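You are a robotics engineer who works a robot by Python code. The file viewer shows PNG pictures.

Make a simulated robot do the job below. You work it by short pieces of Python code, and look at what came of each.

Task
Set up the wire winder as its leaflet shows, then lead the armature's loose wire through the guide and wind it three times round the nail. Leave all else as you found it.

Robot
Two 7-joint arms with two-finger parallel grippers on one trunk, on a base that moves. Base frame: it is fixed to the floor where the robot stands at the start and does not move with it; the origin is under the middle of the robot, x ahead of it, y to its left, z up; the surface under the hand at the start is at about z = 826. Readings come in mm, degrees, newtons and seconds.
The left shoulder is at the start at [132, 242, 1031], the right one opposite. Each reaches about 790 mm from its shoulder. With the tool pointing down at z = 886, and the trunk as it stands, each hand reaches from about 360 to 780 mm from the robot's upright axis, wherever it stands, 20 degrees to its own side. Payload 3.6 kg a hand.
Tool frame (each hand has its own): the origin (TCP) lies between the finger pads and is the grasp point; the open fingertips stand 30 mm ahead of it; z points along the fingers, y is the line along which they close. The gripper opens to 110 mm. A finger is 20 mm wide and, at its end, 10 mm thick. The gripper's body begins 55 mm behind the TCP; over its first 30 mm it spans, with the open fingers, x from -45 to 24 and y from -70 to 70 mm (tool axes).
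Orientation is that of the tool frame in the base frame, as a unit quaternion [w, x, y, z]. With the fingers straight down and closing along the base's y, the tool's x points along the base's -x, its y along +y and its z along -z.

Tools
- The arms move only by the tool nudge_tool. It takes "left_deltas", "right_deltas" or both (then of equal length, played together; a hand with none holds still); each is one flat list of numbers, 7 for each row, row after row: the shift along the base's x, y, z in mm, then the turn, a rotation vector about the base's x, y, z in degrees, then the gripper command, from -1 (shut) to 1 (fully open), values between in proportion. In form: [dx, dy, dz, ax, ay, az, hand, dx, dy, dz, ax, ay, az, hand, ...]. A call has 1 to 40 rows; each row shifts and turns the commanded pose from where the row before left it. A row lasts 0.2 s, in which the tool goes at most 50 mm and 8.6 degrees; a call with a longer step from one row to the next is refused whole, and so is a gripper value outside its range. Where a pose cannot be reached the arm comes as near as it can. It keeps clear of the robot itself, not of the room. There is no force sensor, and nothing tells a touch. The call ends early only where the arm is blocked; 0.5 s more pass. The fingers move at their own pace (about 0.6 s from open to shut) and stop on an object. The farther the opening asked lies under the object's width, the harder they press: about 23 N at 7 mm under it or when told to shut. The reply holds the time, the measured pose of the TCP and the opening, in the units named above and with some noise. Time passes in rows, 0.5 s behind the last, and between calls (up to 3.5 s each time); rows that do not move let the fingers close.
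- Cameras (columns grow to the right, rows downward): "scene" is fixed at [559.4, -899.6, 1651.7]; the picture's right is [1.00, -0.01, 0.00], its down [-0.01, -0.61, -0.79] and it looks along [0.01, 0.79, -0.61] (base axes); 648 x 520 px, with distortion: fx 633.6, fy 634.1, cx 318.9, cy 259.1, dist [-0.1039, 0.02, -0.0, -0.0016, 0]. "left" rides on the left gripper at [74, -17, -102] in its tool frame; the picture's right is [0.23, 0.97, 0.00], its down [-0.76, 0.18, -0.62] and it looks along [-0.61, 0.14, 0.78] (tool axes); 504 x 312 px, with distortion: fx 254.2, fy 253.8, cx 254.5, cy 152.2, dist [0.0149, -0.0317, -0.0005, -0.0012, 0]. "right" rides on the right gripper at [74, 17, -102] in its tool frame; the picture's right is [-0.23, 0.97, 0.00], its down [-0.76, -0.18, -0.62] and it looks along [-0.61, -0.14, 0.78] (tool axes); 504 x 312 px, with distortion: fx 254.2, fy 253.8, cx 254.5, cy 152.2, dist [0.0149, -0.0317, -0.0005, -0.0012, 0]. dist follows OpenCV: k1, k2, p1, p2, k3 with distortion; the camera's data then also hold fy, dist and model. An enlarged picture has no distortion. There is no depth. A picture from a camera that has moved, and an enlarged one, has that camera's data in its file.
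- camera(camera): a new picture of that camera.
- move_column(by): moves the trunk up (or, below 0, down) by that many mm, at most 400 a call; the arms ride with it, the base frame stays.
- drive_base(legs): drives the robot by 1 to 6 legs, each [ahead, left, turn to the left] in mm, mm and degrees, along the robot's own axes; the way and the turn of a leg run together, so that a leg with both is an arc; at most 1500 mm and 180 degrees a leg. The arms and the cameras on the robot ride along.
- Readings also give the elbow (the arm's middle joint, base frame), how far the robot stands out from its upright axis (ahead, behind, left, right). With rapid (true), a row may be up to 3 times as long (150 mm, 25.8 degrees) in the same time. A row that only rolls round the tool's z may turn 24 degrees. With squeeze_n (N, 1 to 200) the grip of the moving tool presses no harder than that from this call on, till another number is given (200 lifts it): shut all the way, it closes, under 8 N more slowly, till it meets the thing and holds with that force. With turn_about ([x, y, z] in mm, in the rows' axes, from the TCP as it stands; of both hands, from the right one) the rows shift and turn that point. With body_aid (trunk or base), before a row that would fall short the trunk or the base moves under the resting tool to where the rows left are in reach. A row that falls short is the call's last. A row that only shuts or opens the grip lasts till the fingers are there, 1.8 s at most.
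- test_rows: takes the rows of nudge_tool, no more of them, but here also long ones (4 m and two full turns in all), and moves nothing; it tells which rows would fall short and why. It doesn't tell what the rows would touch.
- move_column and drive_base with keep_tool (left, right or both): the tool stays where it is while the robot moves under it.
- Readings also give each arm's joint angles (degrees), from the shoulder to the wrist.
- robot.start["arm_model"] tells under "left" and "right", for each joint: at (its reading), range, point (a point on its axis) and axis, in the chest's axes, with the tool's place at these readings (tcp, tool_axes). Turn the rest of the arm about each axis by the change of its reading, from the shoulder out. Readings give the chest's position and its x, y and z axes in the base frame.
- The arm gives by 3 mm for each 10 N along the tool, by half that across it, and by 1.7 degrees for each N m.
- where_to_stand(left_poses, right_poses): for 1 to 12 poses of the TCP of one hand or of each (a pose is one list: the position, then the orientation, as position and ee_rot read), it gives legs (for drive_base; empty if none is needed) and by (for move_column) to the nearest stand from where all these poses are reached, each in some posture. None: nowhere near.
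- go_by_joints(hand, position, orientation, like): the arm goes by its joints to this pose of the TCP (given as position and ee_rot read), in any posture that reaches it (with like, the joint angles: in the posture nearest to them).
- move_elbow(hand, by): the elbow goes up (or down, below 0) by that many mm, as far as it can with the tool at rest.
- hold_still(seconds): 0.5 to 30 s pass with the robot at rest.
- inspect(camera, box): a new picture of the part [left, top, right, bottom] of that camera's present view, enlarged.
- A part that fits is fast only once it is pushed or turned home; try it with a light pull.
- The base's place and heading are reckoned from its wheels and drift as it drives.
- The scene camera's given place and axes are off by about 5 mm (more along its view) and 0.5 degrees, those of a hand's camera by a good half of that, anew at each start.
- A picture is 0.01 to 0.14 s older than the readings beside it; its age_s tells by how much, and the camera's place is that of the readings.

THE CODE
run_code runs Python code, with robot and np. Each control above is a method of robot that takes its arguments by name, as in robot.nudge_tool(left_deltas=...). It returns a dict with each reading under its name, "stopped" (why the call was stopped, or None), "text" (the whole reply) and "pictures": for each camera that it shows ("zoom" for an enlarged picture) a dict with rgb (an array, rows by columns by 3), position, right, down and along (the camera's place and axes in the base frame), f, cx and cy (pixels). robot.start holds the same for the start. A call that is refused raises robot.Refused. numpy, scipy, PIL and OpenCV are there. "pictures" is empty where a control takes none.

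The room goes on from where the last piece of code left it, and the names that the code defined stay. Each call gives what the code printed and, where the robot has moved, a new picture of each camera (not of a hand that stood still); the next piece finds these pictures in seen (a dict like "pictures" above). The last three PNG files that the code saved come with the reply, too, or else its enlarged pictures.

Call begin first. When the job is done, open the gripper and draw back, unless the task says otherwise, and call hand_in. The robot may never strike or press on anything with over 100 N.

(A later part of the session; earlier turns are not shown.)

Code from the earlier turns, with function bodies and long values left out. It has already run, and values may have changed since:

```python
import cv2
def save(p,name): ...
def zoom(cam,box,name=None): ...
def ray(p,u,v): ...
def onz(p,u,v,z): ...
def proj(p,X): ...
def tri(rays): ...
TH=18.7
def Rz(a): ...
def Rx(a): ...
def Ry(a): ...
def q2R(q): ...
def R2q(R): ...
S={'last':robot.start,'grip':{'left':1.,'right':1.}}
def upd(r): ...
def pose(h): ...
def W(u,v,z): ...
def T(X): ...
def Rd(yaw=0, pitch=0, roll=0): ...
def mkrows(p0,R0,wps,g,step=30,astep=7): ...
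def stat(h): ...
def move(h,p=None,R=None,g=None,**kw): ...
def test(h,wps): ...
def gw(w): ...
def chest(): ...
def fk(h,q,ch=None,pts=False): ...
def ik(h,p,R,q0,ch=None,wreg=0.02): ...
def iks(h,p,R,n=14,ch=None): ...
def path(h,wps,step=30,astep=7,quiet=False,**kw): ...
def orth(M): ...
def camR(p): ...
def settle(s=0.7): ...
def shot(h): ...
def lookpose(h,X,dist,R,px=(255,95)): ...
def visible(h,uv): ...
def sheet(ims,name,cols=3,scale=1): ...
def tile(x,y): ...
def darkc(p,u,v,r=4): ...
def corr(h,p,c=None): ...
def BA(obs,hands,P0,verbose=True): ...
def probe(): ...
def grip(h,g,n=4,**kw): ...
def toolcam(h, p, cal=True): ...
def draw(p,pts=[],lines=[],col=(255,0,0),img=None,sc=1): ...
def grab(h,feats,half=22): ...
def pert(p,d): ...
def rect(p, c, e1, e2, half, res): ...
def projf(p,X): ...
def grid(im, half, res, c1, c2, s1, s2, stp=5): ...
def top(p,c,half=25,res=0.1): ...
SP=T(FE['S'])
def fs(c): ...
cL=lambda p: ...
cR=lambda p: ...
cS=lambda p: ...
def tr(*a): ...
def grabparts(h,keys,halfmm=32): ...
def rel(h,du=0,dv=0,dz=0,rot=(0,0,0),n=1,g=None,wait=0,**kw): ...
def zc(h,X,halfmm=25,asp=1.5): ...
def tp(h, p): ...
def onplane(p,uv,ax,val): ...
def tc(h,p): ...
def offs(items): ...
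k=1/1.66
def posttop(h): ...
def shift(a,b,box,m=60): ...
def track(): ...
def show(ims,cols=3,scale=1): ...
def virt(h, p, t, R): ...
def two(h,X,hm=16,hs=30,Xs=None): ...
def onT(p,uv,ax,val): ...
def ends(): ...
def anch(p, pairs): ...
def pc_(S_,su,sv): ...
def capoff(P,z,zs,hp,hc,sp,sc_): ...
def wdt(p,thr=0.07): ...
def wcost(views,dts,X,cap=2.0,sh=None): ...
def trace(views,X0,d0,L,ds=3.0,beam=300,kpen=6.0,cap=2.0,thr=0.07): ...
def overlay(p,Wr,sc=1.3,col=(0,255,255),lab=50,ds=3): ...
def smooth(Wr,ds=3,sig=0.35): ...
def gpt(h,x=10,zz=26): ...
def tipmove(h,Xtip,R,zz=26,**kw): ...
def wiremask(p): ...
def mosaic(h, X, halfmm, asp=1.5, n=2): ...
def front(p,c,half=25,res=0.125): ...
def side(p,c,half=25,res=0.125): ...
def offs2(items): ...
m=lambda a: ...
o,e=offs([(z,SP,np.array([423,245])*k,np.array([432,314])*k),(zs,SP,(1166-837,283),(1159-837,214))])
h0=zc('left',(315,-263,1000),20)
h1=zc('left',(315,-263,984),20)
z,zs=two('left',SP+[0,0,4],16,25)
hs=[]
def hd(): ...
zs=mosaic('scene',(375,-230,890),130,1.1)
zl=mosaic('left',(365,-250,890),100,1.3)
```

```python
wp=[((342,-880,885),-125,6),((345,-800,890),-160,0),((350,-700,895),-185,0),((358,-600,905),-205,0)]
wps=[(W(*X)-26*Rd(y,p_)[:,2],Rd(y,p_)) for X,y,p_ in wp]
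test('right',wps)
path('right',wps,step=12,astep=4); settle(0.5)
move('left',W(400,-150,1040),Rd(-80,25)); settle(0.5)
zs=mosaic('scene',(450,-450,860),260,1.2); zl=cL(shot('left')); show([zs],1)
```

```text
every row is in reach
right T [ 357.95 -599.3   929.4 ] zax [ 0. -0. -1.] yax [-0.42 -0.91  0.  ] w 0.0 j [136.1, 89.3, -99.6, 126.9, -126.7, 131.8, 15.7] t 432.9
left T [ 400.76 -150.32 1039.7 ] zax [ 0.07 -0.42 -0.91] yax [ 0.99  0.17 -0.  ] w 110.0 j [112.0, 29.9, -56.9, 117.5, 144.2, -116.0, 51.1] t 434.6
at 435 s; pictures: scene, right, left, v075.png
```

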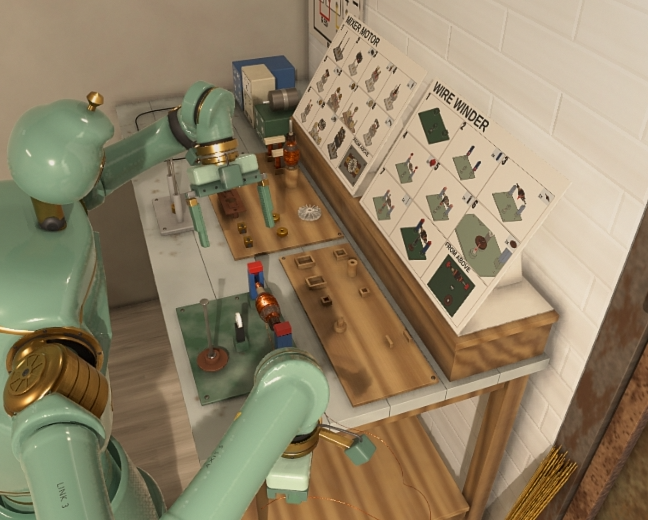

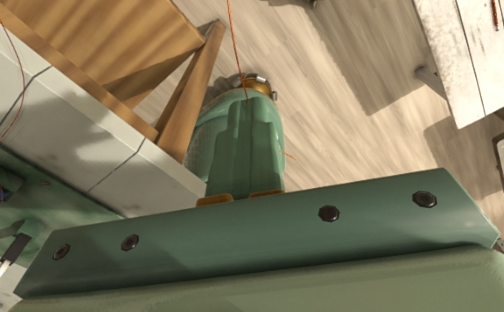

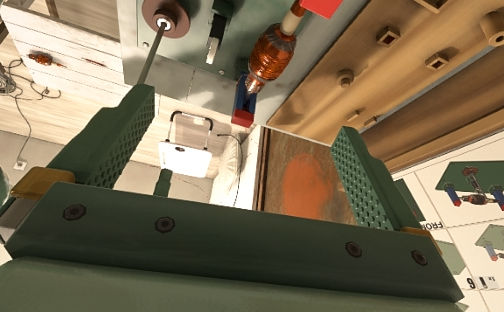

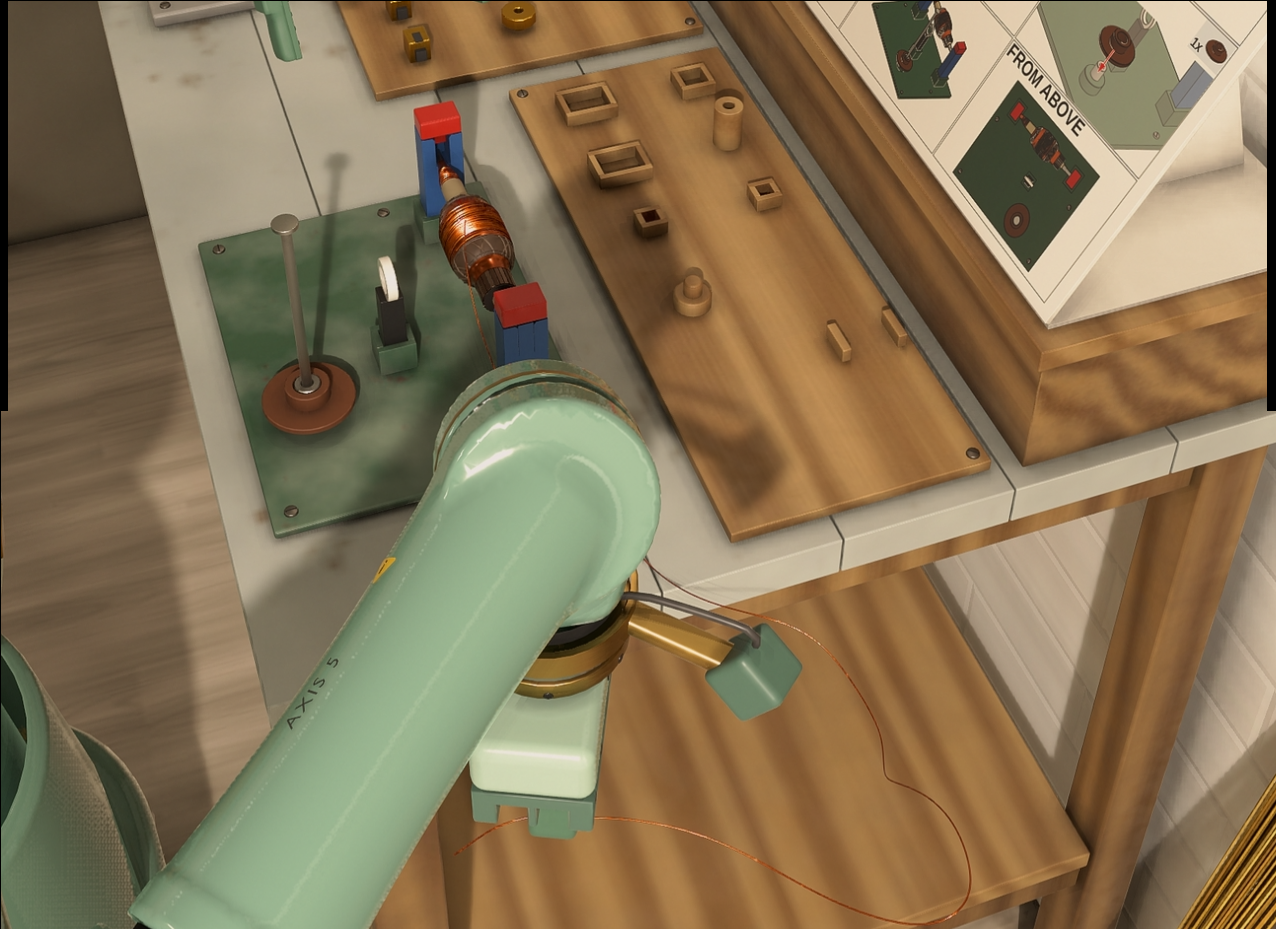

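```python
print(stat('right')); print(stat('left'))
```

```text
right T [ 358.05 -599.65  929.3 ] zax [ 0. -0. -1.] yax [-0.42 -0.91 -0.  ] w 0.0 j [136.3, 89.3, -99.4, 126.9, -126.7, 132.2, 15.4] t 435.1
None
left T [ 400.73 -150.1  1039.6 ] zax [ 0.07 -0.42 -0.91] yax [ 0.99  0.17 -0.  ] w 110.0 j [111.9, 30.0, -56.8, 117.7, 144.1, -115.9, 51.2] t 435.1
None
at 435 s; pictures: none, as the robot has not moved
```

```python
import dis
from PIL import Image
pS=shot('scene'); pL=shot('left'); pR=shot('right')
print(type(pS), pS.keys() if isinstance(pS,dict) else None)
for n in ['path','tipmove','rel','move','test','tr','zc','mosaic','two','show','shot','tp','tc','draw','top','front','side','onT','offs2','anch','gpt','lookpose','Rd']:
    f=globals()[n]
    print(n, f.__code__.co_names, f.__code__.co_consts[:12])
```

```text
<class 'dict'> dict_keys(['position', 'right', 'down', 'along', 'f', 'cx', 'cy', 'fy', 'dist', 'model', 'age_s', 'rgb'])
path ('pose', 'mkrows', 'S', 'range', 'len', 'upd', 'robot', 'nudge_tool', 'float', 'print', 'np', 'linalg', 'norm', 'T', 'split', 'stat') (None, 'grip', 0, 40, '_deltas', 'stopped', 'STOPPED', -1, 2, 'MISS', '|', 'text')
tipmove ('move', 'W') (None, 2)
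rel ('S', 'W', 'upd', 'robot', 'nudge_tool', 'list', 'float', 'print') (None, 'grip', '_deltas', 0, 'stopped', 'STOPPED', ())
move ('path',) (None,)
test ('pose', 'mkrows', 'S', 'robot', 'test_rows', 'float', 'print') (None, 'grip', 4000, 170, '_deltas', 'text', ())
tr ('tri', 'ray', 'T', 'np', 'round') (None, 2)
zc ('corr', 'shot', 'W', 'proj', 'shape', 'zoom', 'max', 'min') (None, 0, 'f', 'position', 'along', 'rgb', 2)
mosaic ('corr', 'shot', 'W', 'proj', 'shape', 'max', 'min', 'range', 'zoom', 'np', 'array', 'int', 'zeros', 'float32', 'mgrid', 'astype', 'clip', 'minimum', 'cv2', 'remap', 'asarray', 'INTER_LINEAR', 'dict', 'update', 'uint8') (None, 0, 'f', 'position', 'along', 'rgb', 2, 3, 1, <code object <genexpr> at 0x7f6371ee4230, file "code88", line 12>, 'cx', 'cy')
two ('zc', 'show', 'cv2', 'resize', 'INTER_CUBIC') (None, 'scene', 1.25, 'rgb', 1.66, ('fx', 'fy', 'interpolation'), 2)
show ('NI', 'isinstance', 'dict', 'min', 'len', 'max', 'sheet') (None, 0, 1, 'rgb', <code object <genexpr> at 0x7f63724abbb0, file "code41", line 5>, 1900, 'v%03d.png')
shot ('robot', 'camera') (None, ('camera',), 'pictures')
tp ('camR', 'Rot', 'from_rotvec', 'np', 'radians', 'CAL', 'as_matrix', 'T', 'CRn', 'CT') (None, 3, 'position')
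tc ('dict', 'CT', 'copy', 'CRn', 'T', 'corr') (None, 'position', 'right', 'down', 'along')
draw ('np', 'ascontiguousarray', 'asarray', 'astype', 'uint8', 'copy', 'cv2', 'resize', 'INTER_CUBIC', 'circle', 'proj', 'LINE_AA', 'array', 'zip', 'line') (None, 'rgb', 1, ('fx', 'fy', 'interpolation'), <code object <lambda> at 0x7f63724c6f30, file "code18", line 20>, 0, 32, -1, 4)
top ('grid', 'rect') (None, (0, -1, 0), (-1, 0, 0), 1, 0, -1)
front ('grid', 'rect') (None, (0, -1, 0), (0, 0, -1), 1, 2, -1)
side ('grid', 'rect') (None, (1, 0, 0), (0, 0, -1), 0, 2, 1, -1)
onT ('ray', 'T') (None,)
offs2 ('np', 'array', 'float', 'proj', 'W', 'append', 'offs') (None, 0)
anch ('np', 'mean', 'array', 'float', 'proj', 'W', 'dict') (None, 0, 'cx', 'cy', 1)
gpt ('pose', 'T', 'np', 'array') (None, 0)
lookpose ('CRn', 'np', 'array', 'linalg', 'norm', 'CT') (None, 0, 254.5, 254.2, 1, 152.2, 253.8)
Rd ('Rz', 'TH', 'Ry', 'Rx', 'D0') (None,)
at 435 s; pictures: none, as the robot has not moved
```

```python
show([cv2.resize(pS['rgb'],None,fx=2,fy=2,interpolation=cv2.INTER_CUBIC)],1)
show([cv2.resize(pL['rgb'],None,fx=1.8,fy=1.8,interpolation=cv2.INTER_CUBIC),cv2.resize(pR['rgb'],None,fx=1.8,fy=1.8,interpolation=cv2.INTER_CUBIC)],2)
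m=mosaic('scene',(400,-420,900),330,1.7,2)
show([m],1)
```

```text
at 435 s; pictures: v076.png, v077.png, v078.png
```

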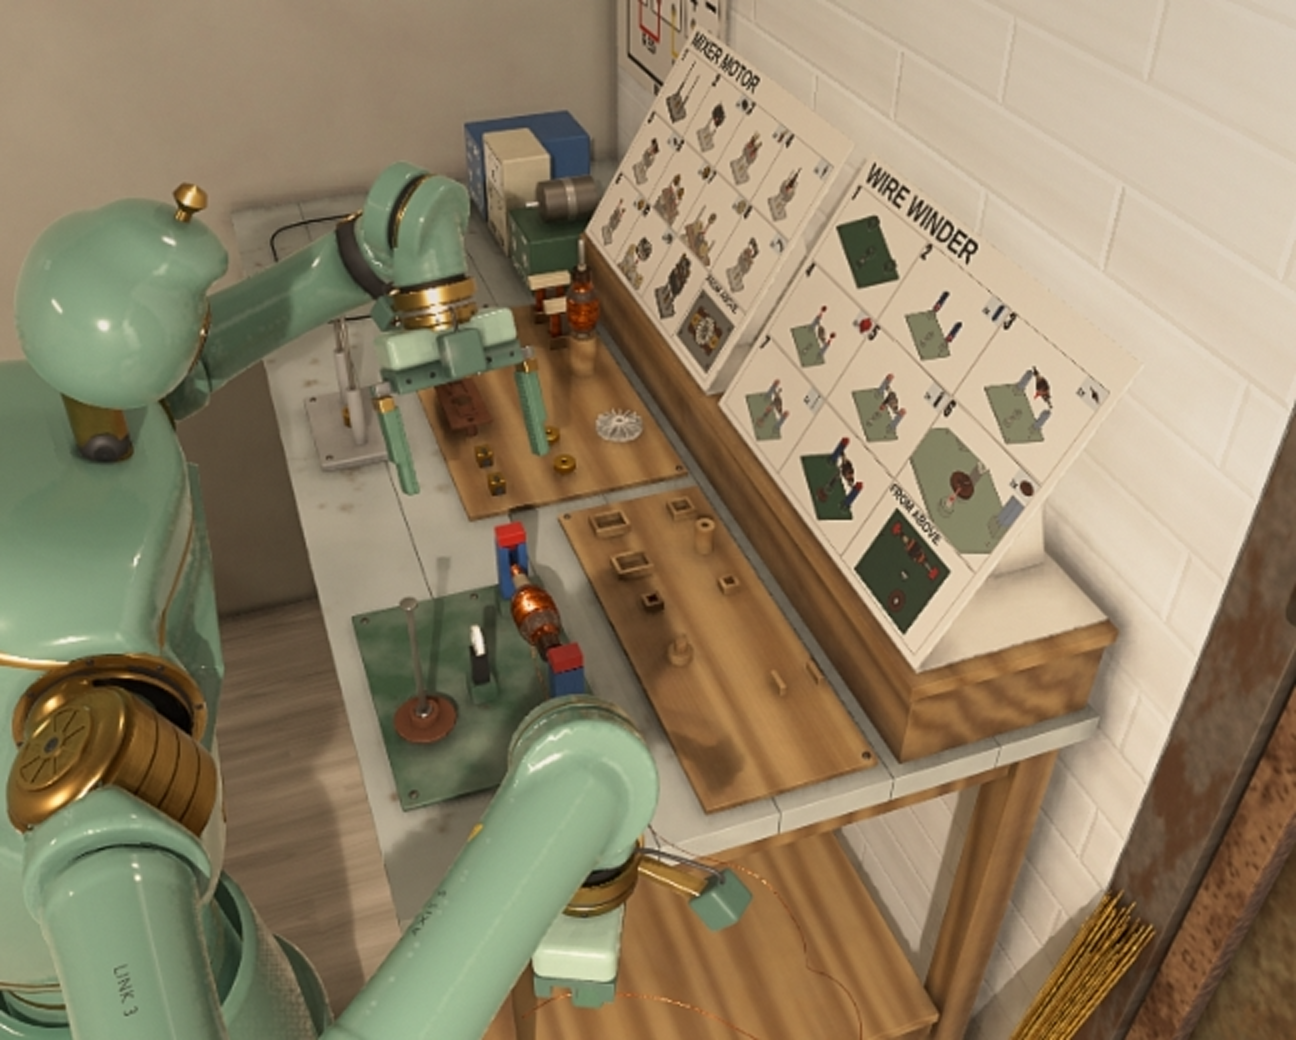

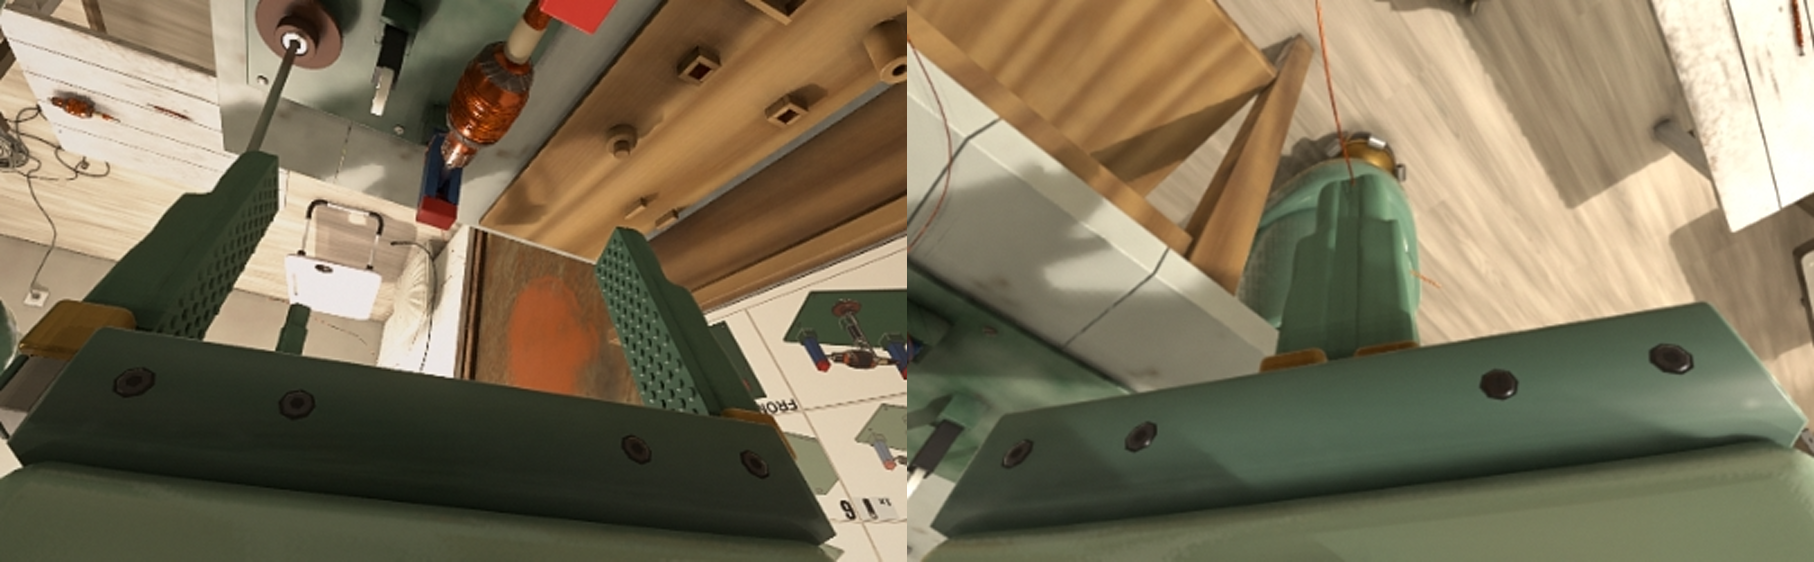

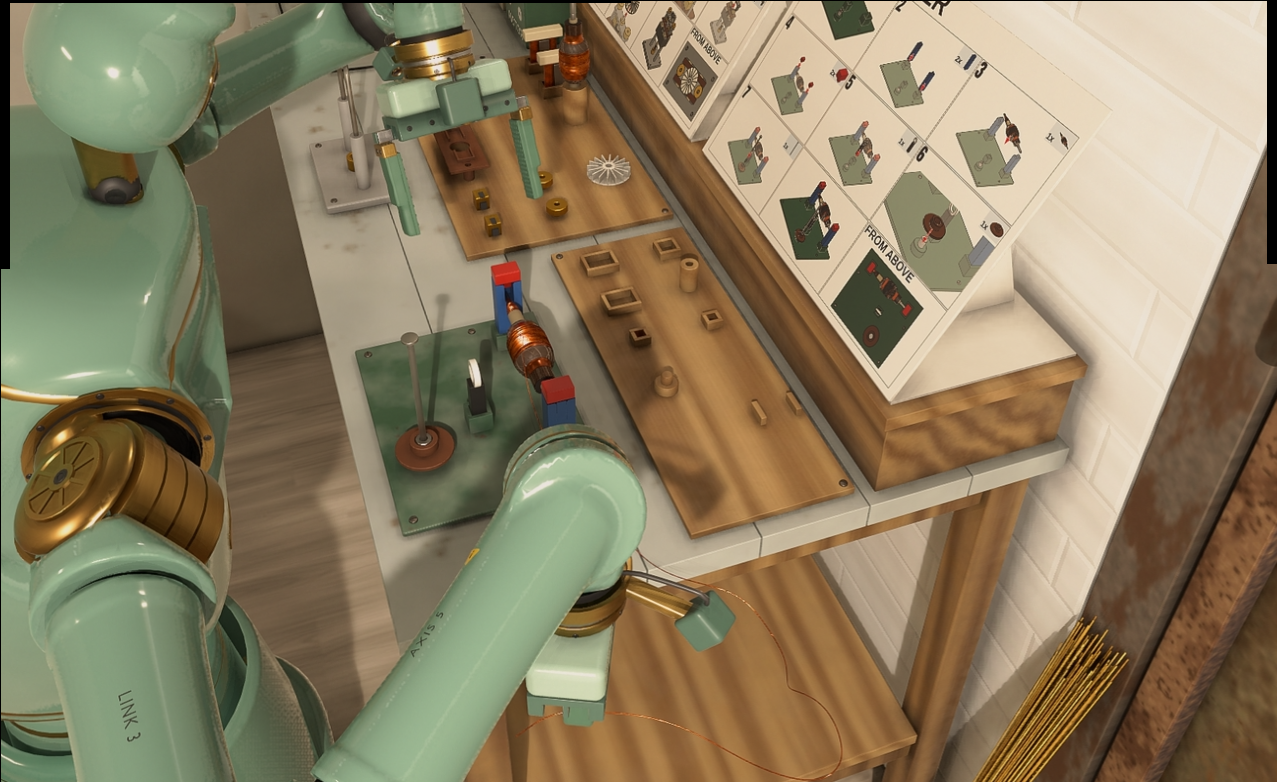

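```python
z1=zoom('scene',[385,210,450,270]); z2=zoom('scene',[420,238,490,325])
show([z1,z2],2)
```

```text
at 435 s; pictures: v079.png
```

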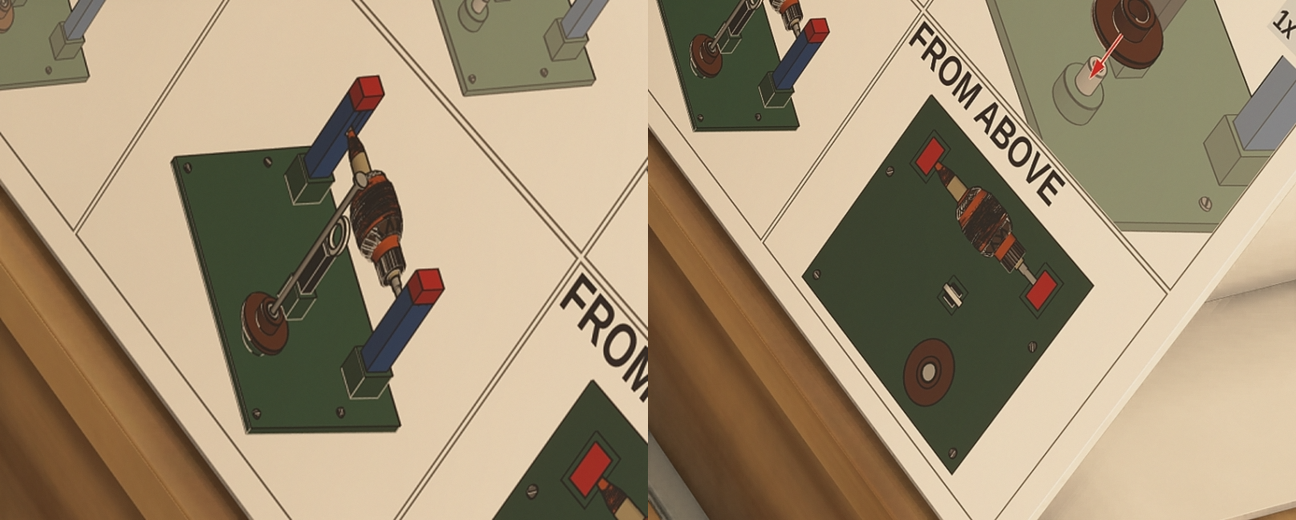

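```python
path('right',[(W(360,-550,945),Rd(-213)),(W(365,-500,960),Rd(-222))],step=15,astep=3)
path('right',[(W(370,-450,962),Rd(-232)),(W(375,-400,962),Rd(-241))],step=15,astep=3)
settle(0.8)
pS=shot('scene'); pL=shot('left'); pR=shot('right')
m=mosaic('scene',(420,-420,900),260,1.4,2)
show([m],1)
show([cv2.resize(pL['rgb'],None,fx=1.8,fy=1.8,interpolation=cv2.INTER_CUBIC),cv2.resize(pR['rgb'],None,fx=1.8,fy=1.8,interpolation=cv2.INTER_CUBIC)],2)
```

```text
MISS [ 1.95 -0.68  1.8 ] | ["right joints allow a turn about the tool's z of: [120.0, -230.0]", 'trunk travel left (down, up): [-151.0, 612.0]']
right T [ 366.95 -500.68  961.8 ] zax [-0.01 -0.   -1.  ] yax [-0.67 -0.74  0.  ] w 0.0 j [136.1, 72.6, -95.9, 130.8, -113.6, 125.4, 57.5] t 437.1
MISS [-1.93 -1.19  1.6 ] | ["right joints allow a turn about the tool's z of: [100.0, -270.0]", 'trunk travel left (down, up): [-155.0, 608.0]']
right T [ 373.07 -401.19  963.6 ] zax [ 0.  0. -1.] yax [-0.87 -0.49 -0.  ] w 0.0 j [127.9, 53.5, -87.0, 130.4, -109.0, 119.1, 98.4] t 439.2
at 440 s; pictures: scene, right, v080.png, v081.png
```

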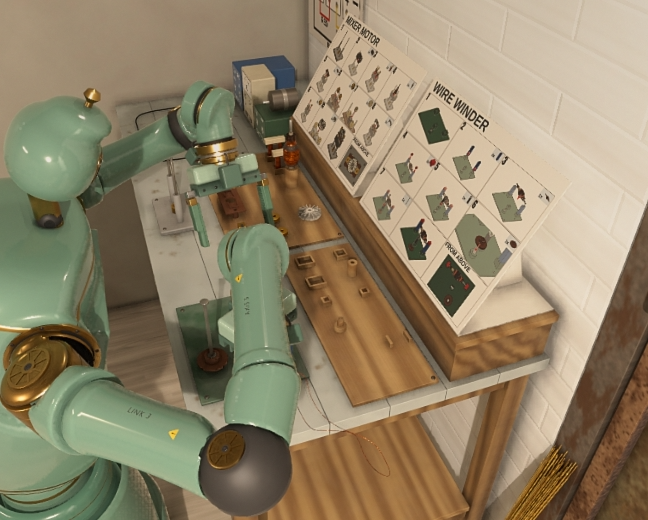

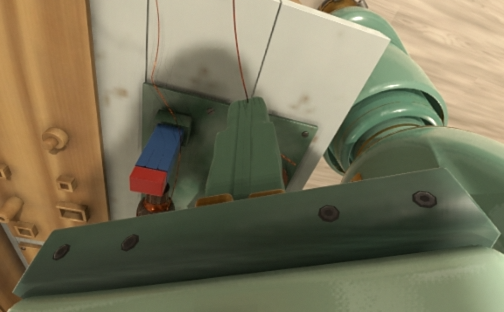

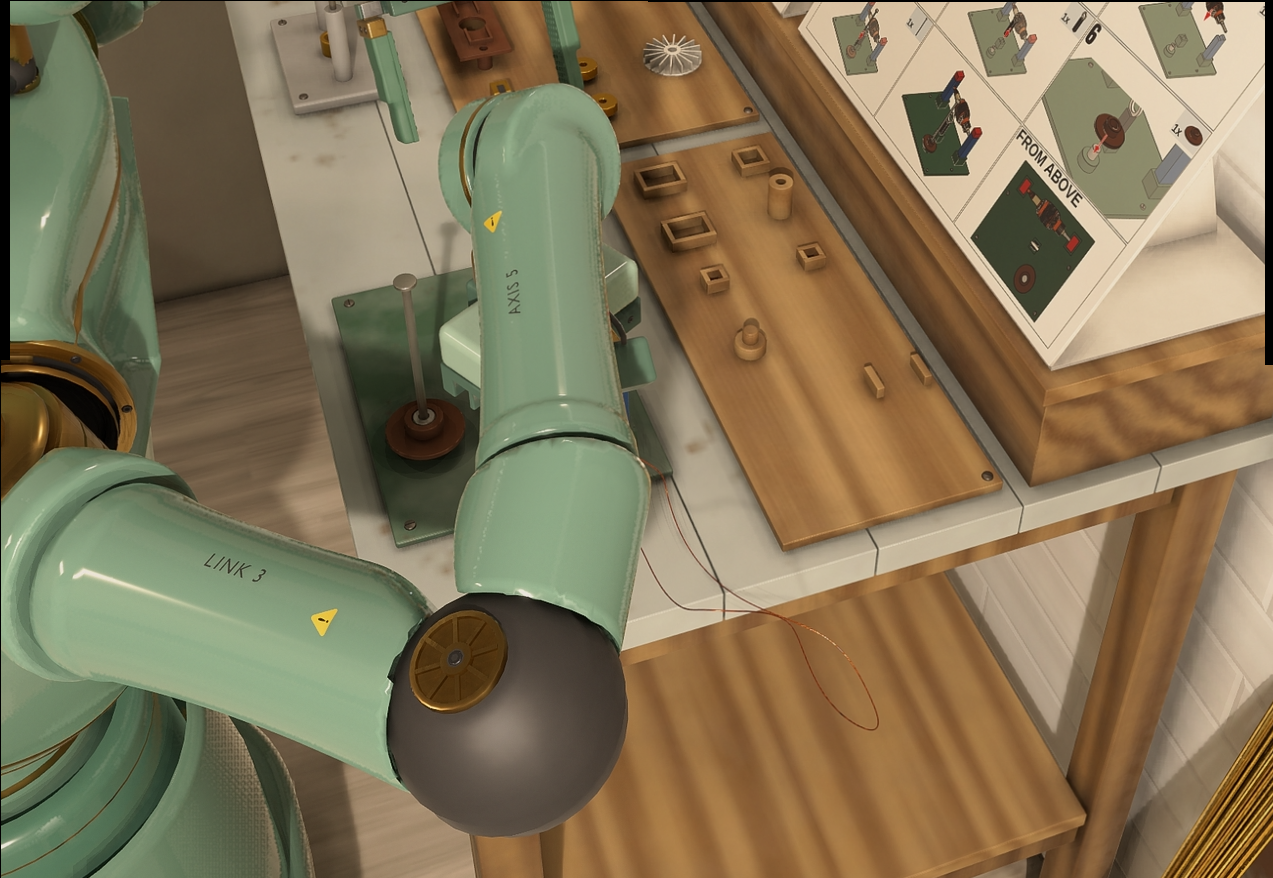

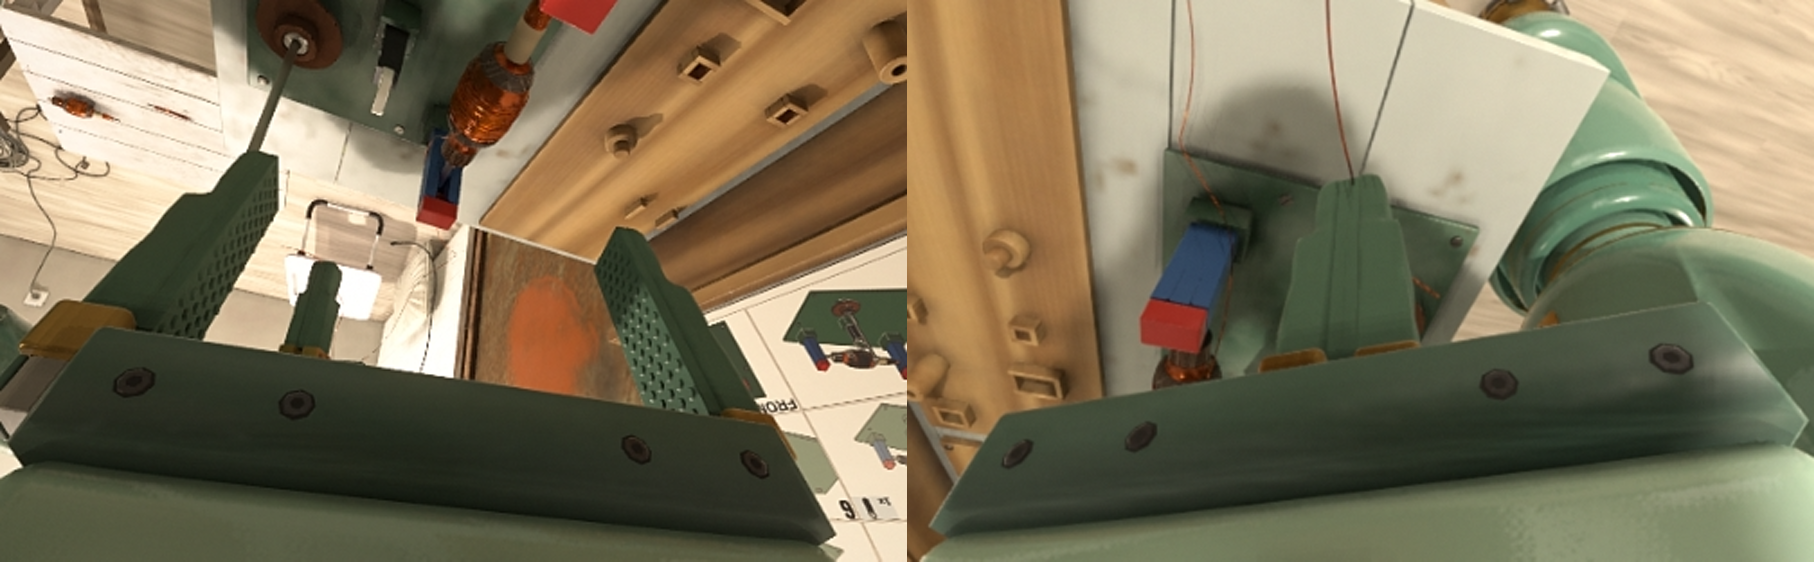

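```python
p,R=pose('right'); print(T(p),R)
g=T(p+R@np.array([-22,6,27.]))
print(g)
a=zc('left',g,35,1.6)
b=zoom('right',[230,110,330,190])
show([a,b],2)
print(a['rgb'].shape,b['rgb'].shape)
```

```text
[ 372.78 -401.09  963.1 ] [[ 0.74 -0.67  0.  ]
 [-0.67 -0.74  0.  ]
 [-0.   -0.   -1.  ]]
[ 356.85 -384.78  936.1 ]
(313, 504, 3) (313, 504, 3)
at 440 s; pictures: v082.png
```

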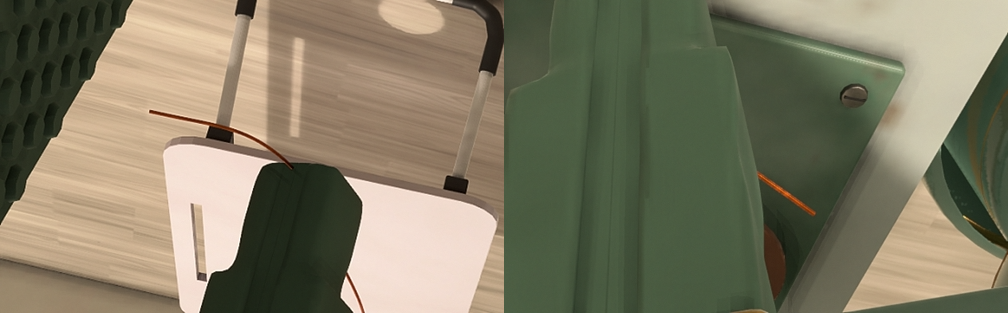

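```python
ac=a if 'corr' in a else a
bc=corr('right',b)
print(tr((a,(150,112)),(bc,(311,214))))
pr,Rr=tp('right',b)
print(T(pr))
# exit point predicted
for zz in (24,26,28,30):
    print(zz,proj(a,pr+Rr@np.array([-10,0,zz])))
# tool frame rays
a2=anch(a,[(T(pr+Rr@np.array([-10,0,26.])),(293,170))])
X=tr((a2,(150,112)),(bc,(311,214)))
print(X)
```

```text
(array([ 334.42, -373.61,  936.3 ]), array([0.73, 0.73]))
[ 375.33 -400.35  965.6 ]
24 [[304.77 207.3 ]]
26 [[306.83 199.71]]
28 [[308.88 192.15]]
30 [[310.91 184.64]]
(array([ 337.67, -377.51,  940.97]), array([0.32, 0.32]))
at 440 s; pictures: none, as the robot has not moved
```

```python
a=zc('left',T(pr+Rr@np.array([-22,8,26.])),22,1.6)
b=corr('right',zoom('right',[262,140,312,171]))
show([cv2.resize(a['rgb'],None,fx=1.85,fy=1.85,interpolation=cv2.INTER_CUBIC),cv2.resize(b['rgb'],None,fx=1.85,fy=1.85,interpolation=cv2.INTER_CUBIC)],2)
pr,Rr=tp('right',b)
print(T(a['position']),T(pr))
for X in [(-10,-10,30),(-10,10,30),(10,10,30),(10,-10,30),(-10,0,26),(-10,0,30)]:
    print(X,proj(a,pr+Rr@np.array(X,float))*1.85)
```

```text
[ 362.68  -40.84 1097.62] [ 372.89 -399.66  962.16]
(-10, -10, 30) [[741.41 281.79]]
(-10, 10, 30) [[502.29 274.27]]
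(10, 10, 30) [[600.81 392.01]]
(10, -10, 30) [[829.97 400.2 ]]
(-10, 0, 26) [[609.19 322.81]]
(-10, 0, 30) [[621.32 278.01]]
at 440 s; pictures: v083.png
```

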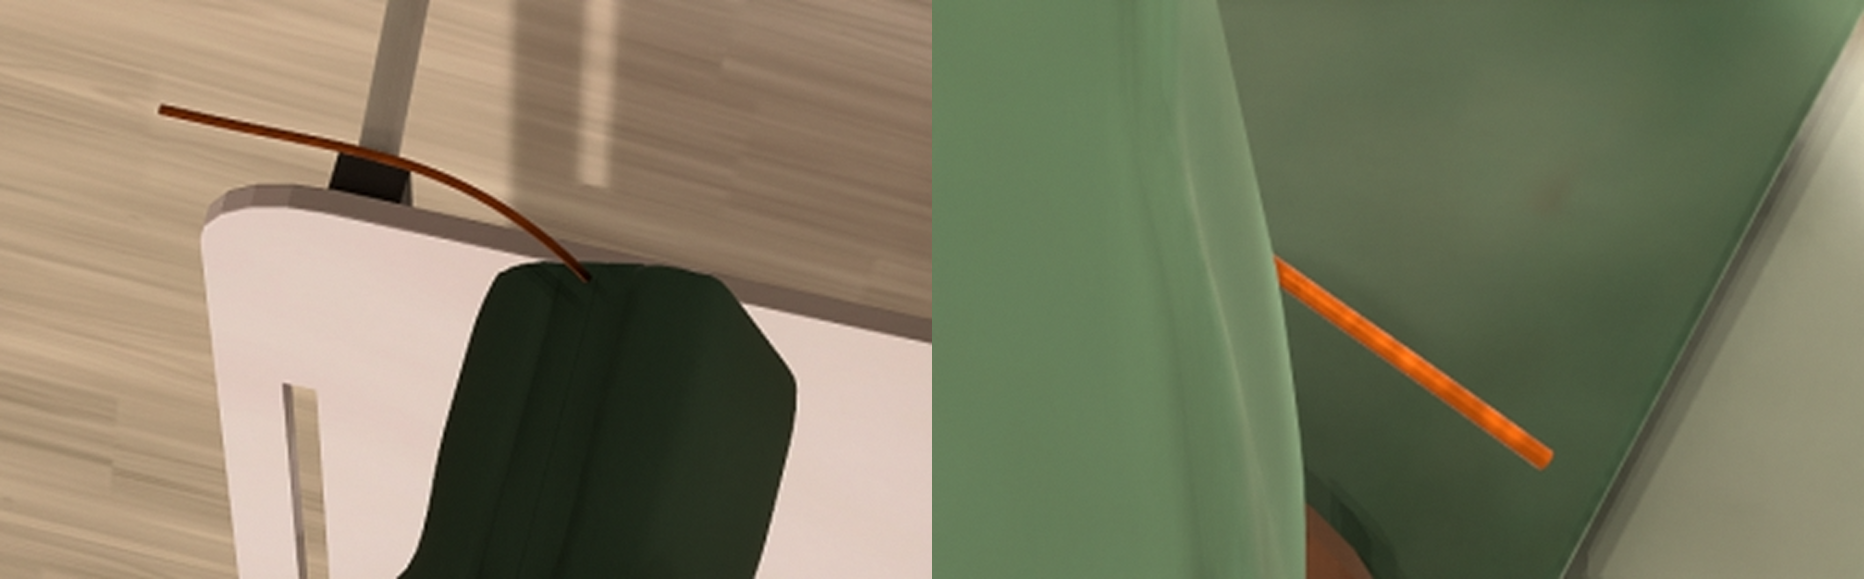

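```python
k=1/1.85
a2=anch(a,[(T(pr+Rr@np.array([-9.5,0,28.3])),(590*k,281*k))])
X,e=tr((a2,(160*k,109*k)),(b,((1548-932)*k,461*k)))
toTool=lambda X:Rr.T@(W(*X)-pr)
print(toTool(X),e)
# second point
best=[]
for t in np.linspace(0,1,41):
    uv=np.array([160,109])*(1-t)+np.array([400,163])*t
    X2,e2=tr((a2,tuple(uv*k)),(b,((1277-932)*k,269*k)))
    best.append((e2[0],t,toTool(X2)))
best.sort(key=lambda x:x[0]); print(best[:3])
pts=[(590,281),(560,251),(520,219),(470,189),(420,168),(350,149),(260,130),(160,109)]
for zz in (26,28,30):
    out=[]
    for uv in pts:
        o,d=ray(a2,uv[0]*k,uv[1]*k)
        o=Rr.T@(o-pr); d=Rr.T@d
        out.append(o+d*(zz-o[2])/d[2])
    out=np.array(out); print(zz,np.round(out[:,:2],1).tolist(), np.linalg.norm(np.diff(out,axis=0),axis=1).sum())
```

```text
[-40.33  20.11  25.02] [0.08 0.08]
[(np.float64(0.09), np.float64(0.65), array([-31.67,  12.37,  27.37])), (np.float64(0.12), np.float64(0.675), array([-31.51,  12.19,  27.34])), (np.float64(0.3), np.float64(0.625), array([-31.82,  12.55,  27.39]))]
26 [[-13.8, -2.4], [-18.6, -1.9], [-23.5, -0.7], [-27.9, 1.4], [-30.9, 4.1], [-33.5, 8.5], [-35.9, 14.5], [-38.6, 21.2]] 37.49121599490653
28 [[-10.1, -0.3], [-14.9, 0.2], [-19.8, 1.4], [-24.3, 3.5], [-27.3, 6.2], [-29.9, 10.7], [-32.4, 16.8], [-35.2, 23.5]] 37.95707724674156
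30 [[-6.3, 1.7], [-11.1, 2.3], [-16.2, 3.5], [-20.7, 5.6], [-23.8, 8.4], [-26.4, 12.9], [-28.9, 19.1], [-31.7, 25.9]] 38.422938498576556
at 440 s; pictures: none, as the robot has not moved
```

```python
STUB=np.array([(-9.5,0,28.3),(-14.5,.5,28.4),(-19.5,1.7,28.3),(-24,3.7,28.2),(-27.5,6.2,27.9),(-30.6,10.3,27.5),(-35,15,26.4),(-40.3,20.1,25.)])
from scipy.spatial import cKDTree
def boxpts(x0,x1,y0,y1,z0,z1,d=4):
    xs=np.linspace(x0,x1,max(2,int((x1-x0)/d)+1)); ys=np.linspace(y0,y1,max(2,int((y1-y0)/d)+1)); zs=np.linspace(z0,z1,max(2,int((z1-z0)/d)+1))
    G=np.stack(np.meshgrid(xs,ys,zs,indexing='ij'),-1)
    m=np.zeros(G.shape[:3],bool); m[[0,-1]]=1; m[:,[0,-1]]=1; m[:,:,[0,-1]]=1
    return G[m]
def cylpts(c,ax,r,a0,a1,d=3):
    th=np.linspace(0,2*np.pi,max(8,int(2*np.pi*r/d)),endpoint=False); out=[]
    o=[i for i in range(3) if i!=ax]
    for s in np.linspace(a0,a1,max(2,int((a1-a0)/d)+1)):
        rs=[r] if a0<s<a1 else np.linspace(0,r,max(2,int(r/d)+1))
        for rr in rs:
            P=np.zeros((len(th),3)); P[:,ax]=s; P[:,o[0]]=c[0]+rr*np.cos(th); P[:,o[1]]=c[1]+rr*np.sin(th); out.append(P)
    return np.vstack(out)
def gmodel(h,w=0):
    s=17 if h=='right' else -17
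    D={}
    D['fing']=np.vstack([boxpts(-10,10,w/2,w/2+10,8,30,2),boxpts(-10,10,-w/2-10,-w/2,8,30,2),boxpts(-11,11,w/2,w/2+15,-55,8,3),boxpts(-11,11,-w/2-15,-w/2,-55,8,3)])
    D['body']=np.vstack([boxpts(-24,24,-60,60,-100,-55),boxpts(-45,-24,-16,16,-100,-55),cylpts((0,0),2,42,-190,-100,5)])
    D['cam']=np.vstack([boxpts(62,105,s-22,s+22,-135,-92),boxpts(30,70,s-10,s+10,-135,-115)])
    return D
RT=Rz(-TH) if abs(TH)>1 else None
print(TH,Rz(90).round(2))
def gworld(h,Xt,R,w=0):
    return {k:(np.asarray(Xt)+(RT@R@v.T).T) for k,v in gmodel(h,w).items()}
ENV={'post1':boxpts(420.6,446.2,-141.5,-123.7,825,919,2),'post2':boxpts(420.6,446.2,-314.4,-296.6,825,919,2),
 'arm':np.vstack([cylpts((433.4,888.5),1,19.5,-250,-187,2),cylpts((433.4,888.5),1,11.5,-271,-250,2),cylpts((433.4,888.5),1,8,-187,-141,2)]),
 'guide':np.vstack([cylpts((-237,894.5),0,12.3,370.5,377,1.5),boxpts(368,379.6,-246,-228,825,883,2)]),
 'nail':np.vstack([cylpts((317.3,-263.4),2,2.9,851,970,2),cylpts((317.3,-263.4),2,7.5,968,972,2),cylpts((317.3,-263.4),2,26,835,845,3)]),
 'rod':cylpts((330,110),2,20,820,1000,4),'plate':boxpts(262,560,-457,150,824,826,5)}
ENVT={k:cKDTree(v) for k,v in ENV.items()}
def clear(G,others=None,lim=25):
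    out={}
    tr_=dict(ENVT)
    if others: tr_.update({'o_'+k:cKDTree(v) for k,v in others.items()})
    for k,v in G.items():
        for e,t in tr_.items():
            d=t.query(v,distance_upper_bound=lim)[0].min()
            if d<lim: out[k+'-'+e]=round(float(d),1)
    return out
def Rax(xdir,zdir):
    z=np.array(zdir,float); z/=np.linalg.norm(z); x=np.array(xdir,float); x-=z*(x@z); x/=np.linalg.norm(x)
    return RT.T@np.stack([x,np.cross(z,x),z],1)
def hd(a): return np.array([np.cos(np.radians(a)),np.sin(np.radians(a)),0])
def Rroll(xang,roll):
    # tool x horizontal at table angle xang; body leans to the side xang+90 by roll
    return Rax(hd(xang),-np.cos(np.radians(roll))*np.array([0,0,1.])-np.sin(np.radians(roll))*hd(xang+90))
print(np.abs(Rroll(-61,0)-Rd(-241)).max())
GC=np.array([373.8,-237,894.5])
for hR in (150,160):
  for rollR in (0,-15,-25):
    Rr_=Rroll(hR-180,rollR); M=RT@Rr_
    Xr=np.array([376.,-237,894.5])-M@np.array([-17,1,28.4])
    G=gworld('right',Xr,Rr_)
    st=Xr+(M@STUB.T).T
    print('hR',hR,'roll',rollR,'TCP',Xr.round(1),'tip',st[-1].round(1),clear(G))
    for xa,rl in ((15,55),(15,68),(25,60),(25,68)):
        Rl_=Rroll(xa,rl); Xl=st[-2]*0.7+st[-3]*0.3-(RT@Rl_)@np.array([0,0,24.])
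        print('   L',xa,rl,clear(gworld('left',Xl,Rl_,14),G))
```

```text
18.7 [[ 0. -1.  0.]
 [ 1.  0.  0.]
 [ 0.  0.  1.]]
2.220446049250313e-16
hR 150 roll 0 TCP [ 391.2 -244.6  922.9] tip [ 346.3 -241.9  897.9] {'fing-arm': 9.4, 'fing-guide': 0.8, 'body-nail': 23.9}
   L 15 55 {'fing-guide': 2.8, 'fing-o_fing': 9.3, 'body-o_body': 1.7}
   L 15 68 {'fing-guide': 2.8, 'fing-o_fing': 8.9, 'body-o_body': 21.9, 'cam-post1': 19.4}
   L 25 60 {'fing-guide': 1.7, 'fing-o_fing': 7.5, 'body-o_body': 12.4}
   L 25 68 {'fing-guide': 2.1, 'fing-o_fing': 8.5, 'body-o_body': 24.6}
hR 150 roll -15 TCP [ 387.5 -251.   922.2] tip [ 346.2 -242.1  892.8] {'fing-arm': 10.0, 'fing-guide': 0.4, 'body-nail': 10.9}
   L 15 55 {'fing-guide': 2.5, 'fing-o_fing': 7.4, 'body-o_body': 14.1, 'cam-post1': 23.3}
   L 15 68 {'fing-guide': 2.6, 'fing-o_fing': 8.3, 'cam-post1': 18.1}
   L 25 60 {'fing-guide': 1.1, 'fing-o_fing': 6.7}
   L 25 68 {'fing-guide': 1.8, 'fing-o_fing': 8.2}
hR 150 roll -25 TCP [ 385.2 -255.1  920.7] tip [ 346.4 -241.6  889.5] {'fing-arm': 10.7, 'fing-guide': 0.6, 'body-nail': 2.3}
   L 15 55 {'fing-guide': 2.2, 'fing-o_fing': 6.6, 'body-o_body': 18.8, 'cam-post1': 22.2}
   L 15 68 {'fing-guide': 2.4, 'fing-o_fing': 8.2, 'cam-post1': 17.7}
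   L 25 60 {'fing-guide': 0.8, 'fing-o_fing': 6.7}
   L 25 68 {'fing-guide': 1.3, 'fing-o_fing': 8.3}
hR 160 roll 0 TCP [ 392.3 -241.9  922.9] tip [ 347.6 -247.   897.9] {'fing-arm': 9.1, 'fing-guide': 2.5}
   L 15 55 {'fing-guide': 2.6, 'fing-o_fing': 10.1, 'body-o_body': 0.7, 'cam-post1': 22.2}
   L 15 68 {'fing-guide': 2.1, 'fing-o_fing': 9.6, 'body-o_body': 19.2, 'cam-post1': 16.1}
   L 25 60 {'fing-guide': 1.3, 'fing-o_fing': 9.3, 'body-o_body': 9.7}
   L 25 68 {'fing-guide': 1.7, 'fing-o_fing': 8.9, 'body-o_body': 21.9}
hR 160 roll -15 TCP [ 389.8 -248.8  922.2] tip [ 347.5 -247.2  892.8] {'fing-arm': 9.7, 'fing-guide': 2.1, 'body-nail': 12.6}
   L 15 55 {'fing-guide': 2.3, 'fing-o_fing': 9.4, 'body-o_body': 7.4, 'cam-post1': 20.2}
   L 15 68 {'fing-guide': 2.0, 'fing-o_fing': 9.0, 'body-o_body': 23.6, 'cam-post1': 14.9}
   L 25 60 {'fing-guide': 1.0, 'fing-o_fing': 7.6, 'body-o_body': 20.5}
   L 25 68 {'fing-guide': 1.4, 'fing-o_fing': 8.3}
hR 160 roll -25 TCP [ 388.2 -253.2  920.7] tip [ 347.7 -246.6  889.5] {'fing-arm': 10.4, 'fing-guide': 1.9, 'body-nail': 10.7}
   L 15 55 {'fing-guide': 2.2, 'fing-o_fing': 8.6, 'body-o_body': 14.5, 'cam-post1': 19.4}
   L 15 68 {'fing-guide': 1.8, 'fing-o_fing': 8.8, 'cam-post1': 14.3}
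   L 25 60 {'fing-guide': 0.9, 'fing-o_fing': 7.1}
   L 25 68 {'fing-guide': 1.1, 'fing-o_fing': 8.2}
at 440 s; pictures: none, as the robot has not moved
```

```python
am=robot.start['arm_model']['left']
print([j['range'] for j in am['joints']] if 'joints' in am else am)
print(S.keys()); 
print({k:(v if not isinstance(v,dict) else '...') for k,v in S.items() if k not in('pictures','text')})
```

```text
{'at': [152.66, 55.43, -108.44, 105.24, 163.86, -127.39, 94.19], 'range': [[-66.0, 170.0], [-23.0, 147.0], [-147.0, 147.0], [2.0, 144.0], [-164.0, 164.0], [-164.0, 164.0], [-172.0, 172.0]], 'point': [[19.2, 173.6, 0.1], [19.2, 241.6, 0.1], [43.6, 318.7, 47.3], [119.1, 482.8, 173.5], [181.8, 434.1, 228.5], [289.2, 290.0, 306.3], [306.5, 290.0, 254.0]], 'axis': [[0.0, -1.0, -0.0001], [-0.8886, -0.0001, 0.4586], [-0.2602, -0.8234, -0.5043], [0.7236, 0.1795, -0.6665], [-0.5485, 0.7358, -0.3973], [-0.9771, 0.0615, 0.2039], [-0.3138, -0.0002, 0.9495]], 'slides': [False, False, False, False, False, False, False], 'tcp': [348.9, 290.0, 125.9], 'tool_axes': [[-0.9495, -0.002, -0.3138], [-0.0019, 1.0, -0.0005], [0.3138, 0.0002, -0.9495]]}
dict_keys(['last', 'grip'])
{'last': '...', 'grip': '...'}
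at 440 s; pictures: none, as the robot has not moved
```

```python
print(S['last'].keys())
qL=np.array([111.9, 30.0, -56.8, 117.7, 144.1, -115.9, 51.2])
print(fk('left',qL))
print(fk('left',qL,pts=True))
for xa,rl in ((15,68),(25,68),(0,68),(15,60)):
    Rl_=Rroll(xa,rl); Xl=np.array([354.,-241,896.5])-(RT@Rl_)@np.array([0,0,24.])
    print(xa,rl,Xl.round(1),ik('left',W(*Xl),Rl_,qL))
```

```text
dict_keys(['stopped', 'text', 'clock', 'left_position', 'left_ee_rot', 'left_grip_width', 'left_joint angles', 'left_elbow', 'right_position', 'right_ee_rot', 'right_grip_width', 'right_joint angles', 'right_elbow', 'trunk travel left (down, up)', 'robot x, y, heading', 'stands out', 'chest position', 'chest axes', 'pictures', 'arm_model', 'left hand out of reach, approached as far as the arm can', "left joints allow a turn about the tool's z of", "right joints allow a turn about the tool's z of", 'right hand out of reach, approached as far as the arm can', 'stopped in row 1 (left hand)'])
(array([ 423.21,  -14.73, 1048.95]), array([[-0.43,  0.88,  0.2 ],
       [ 0.8 ,  0.48, -0.37],
       [-0.42,  0.  , -0.91]]))
(array([ 423.21,  -14.73, 1048.95]), array([[-0.43,  0.88,  0.2 ],
       [ 0.8 ,  0.48, -0.37],
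       [-0.42,  0.  , -0.91]]), [array([  96.31,    8.33, 1036.93]), array([  74.89,   72.87, 1036.94]), array([ 136.92,  142.77, 1042.73]), array([ 298.74,  289.21, 1073.16]), array([ 343.31,  222.48, 1126.9 ]), array([ 384.8 ,   55.9 , 1221.13]), array([ 395.94,   35.43, 1171.21])])
15 68 [ 348.2 -219.5  905.5] (array([ 44.57,  25.5 , -42.35, 144.  ,  73.39, -78.08, -64.81]), np.float64(4.184538086099185))
25 68 [ 344.6 -220.8  905.5] (array([ 35.16,  12.83, -36.72, 144.  ,  68.67, -92.3 , -63.  ]), np.float64(23.373051946228436))
0 68 [ 354.  -218.7  905.5] (array([ 54.34,  32.3 , -46.33, 135.8 ,  93.4 , -67.01, -84.16]), np.float64(0.00674315188969402))
15 60 [ 348.6 -220.9  908.5] (array([ 62.57,  30.71, -54.45, 144.  ,  74.85, -79.16, -49.3 ]), np.float64(1.8282391155667619))
at 440 s; pictures: none, as the robot has not moved
```

```python
for xa,rl in ((0,68),(5,68),(8,66)):
    Rl_=Rroll(xa,rl); Xl=np.array([354.,-241,896.5])-(RT@Rl_)@np.array([0,0,24.])
    for q0 in (qL,[100,30,-90,130,120,-70,-60],[120,60,-100,130,150,-70,-60],[60,60,-60,130,90,-70,-60]):
        q,e=ik('left',W(*Xl),Rl_,np.array(q0,float))
        pts=fk('left',q,pts=True)[2]
        print(xa,rl,q.round(0),round(e,2),'elbow',T(pts[3]).round(0),'wrist',T(pts[5]).round(0))
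Rl_=Rroll(5,68); Xl=np.array([354.,-241,896.5])-(RT@Rl_)@np.array([0,0,24.])
print(T(S['last']['left_elbow']))
test('left',[(W(380,-130,1040),Rroll(45,30)),(W(360,-150,980),Rroll(5,60)),(W(*(Xl+np.array([0,50,20]))),Rl_),(W(*Xl),Rl_)])
```

```text
0 68 [ 54.  32. -46. 136.  93. -67. -84.] 0.01 elbow [275. 193. 828.] wrist [354. -43. 977.]
0 68 [ 74.  43. -68. 136.  88. -44. -85.] 0.01 elbow [308. 235. 909.] wrist [354. -43. 977.]
0 68 [ 73.  42. -67. 136.  89. -45. -85.] 0.01 elbow [307. 234. 906.] wrist [354. -43. 977.]
0 68 [ 68.  40. -62. 136.  90. -50. -85.] 0.01 elbow [300. 227. 886.] wrist [354. -43. 977.]
5 68 [ 58.  36. -52. 139.  83. -61. -76.] 0.01 elbow [280. 207. 843.] wrist [337. -43. 977.]
5 68 [ 71.  42. -66. 139.  77. -47. -72.] 0.01 elbow [303. 233. 898.] wrist [337. -43. 977.]
5 68 [ 73.  43. -68. 139.  76. -45. -72.] 0.01 elbow [305. 235. 904.] wrist [337. -43. 977.]
5 68 [ 68.  41. -63. 139.  78. -49. -73.] 0.01 elbow [299. 229. 887.] wrist [337. -43. 977.]
8 66 [ 66.  39. -60. 141.  75. -57. -66.] 0.01 elbow [297. 218. 873.] wrist [327. -47. 984.]
8 66 [ 72.  41. -66. 141.  72. -51. -63.] 0.01 elbow [307. 228. 898.] wrist [327. -47. 984.]
8 66 [ 74.  42. -69. 141.  71. -49. -62.] 0.01 elbow [310. 231. 907.] wrist [327. -47. 984.]
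8 66 [ 68.  40. -63. 141.  74. -55. -65.] 0.01 elbow [302. 223. 884.] wrist [327. -47. 984.]
[ 376.53  177.02 1065.6 ]
every row is in reach
at 440 s; pictures: scene
```

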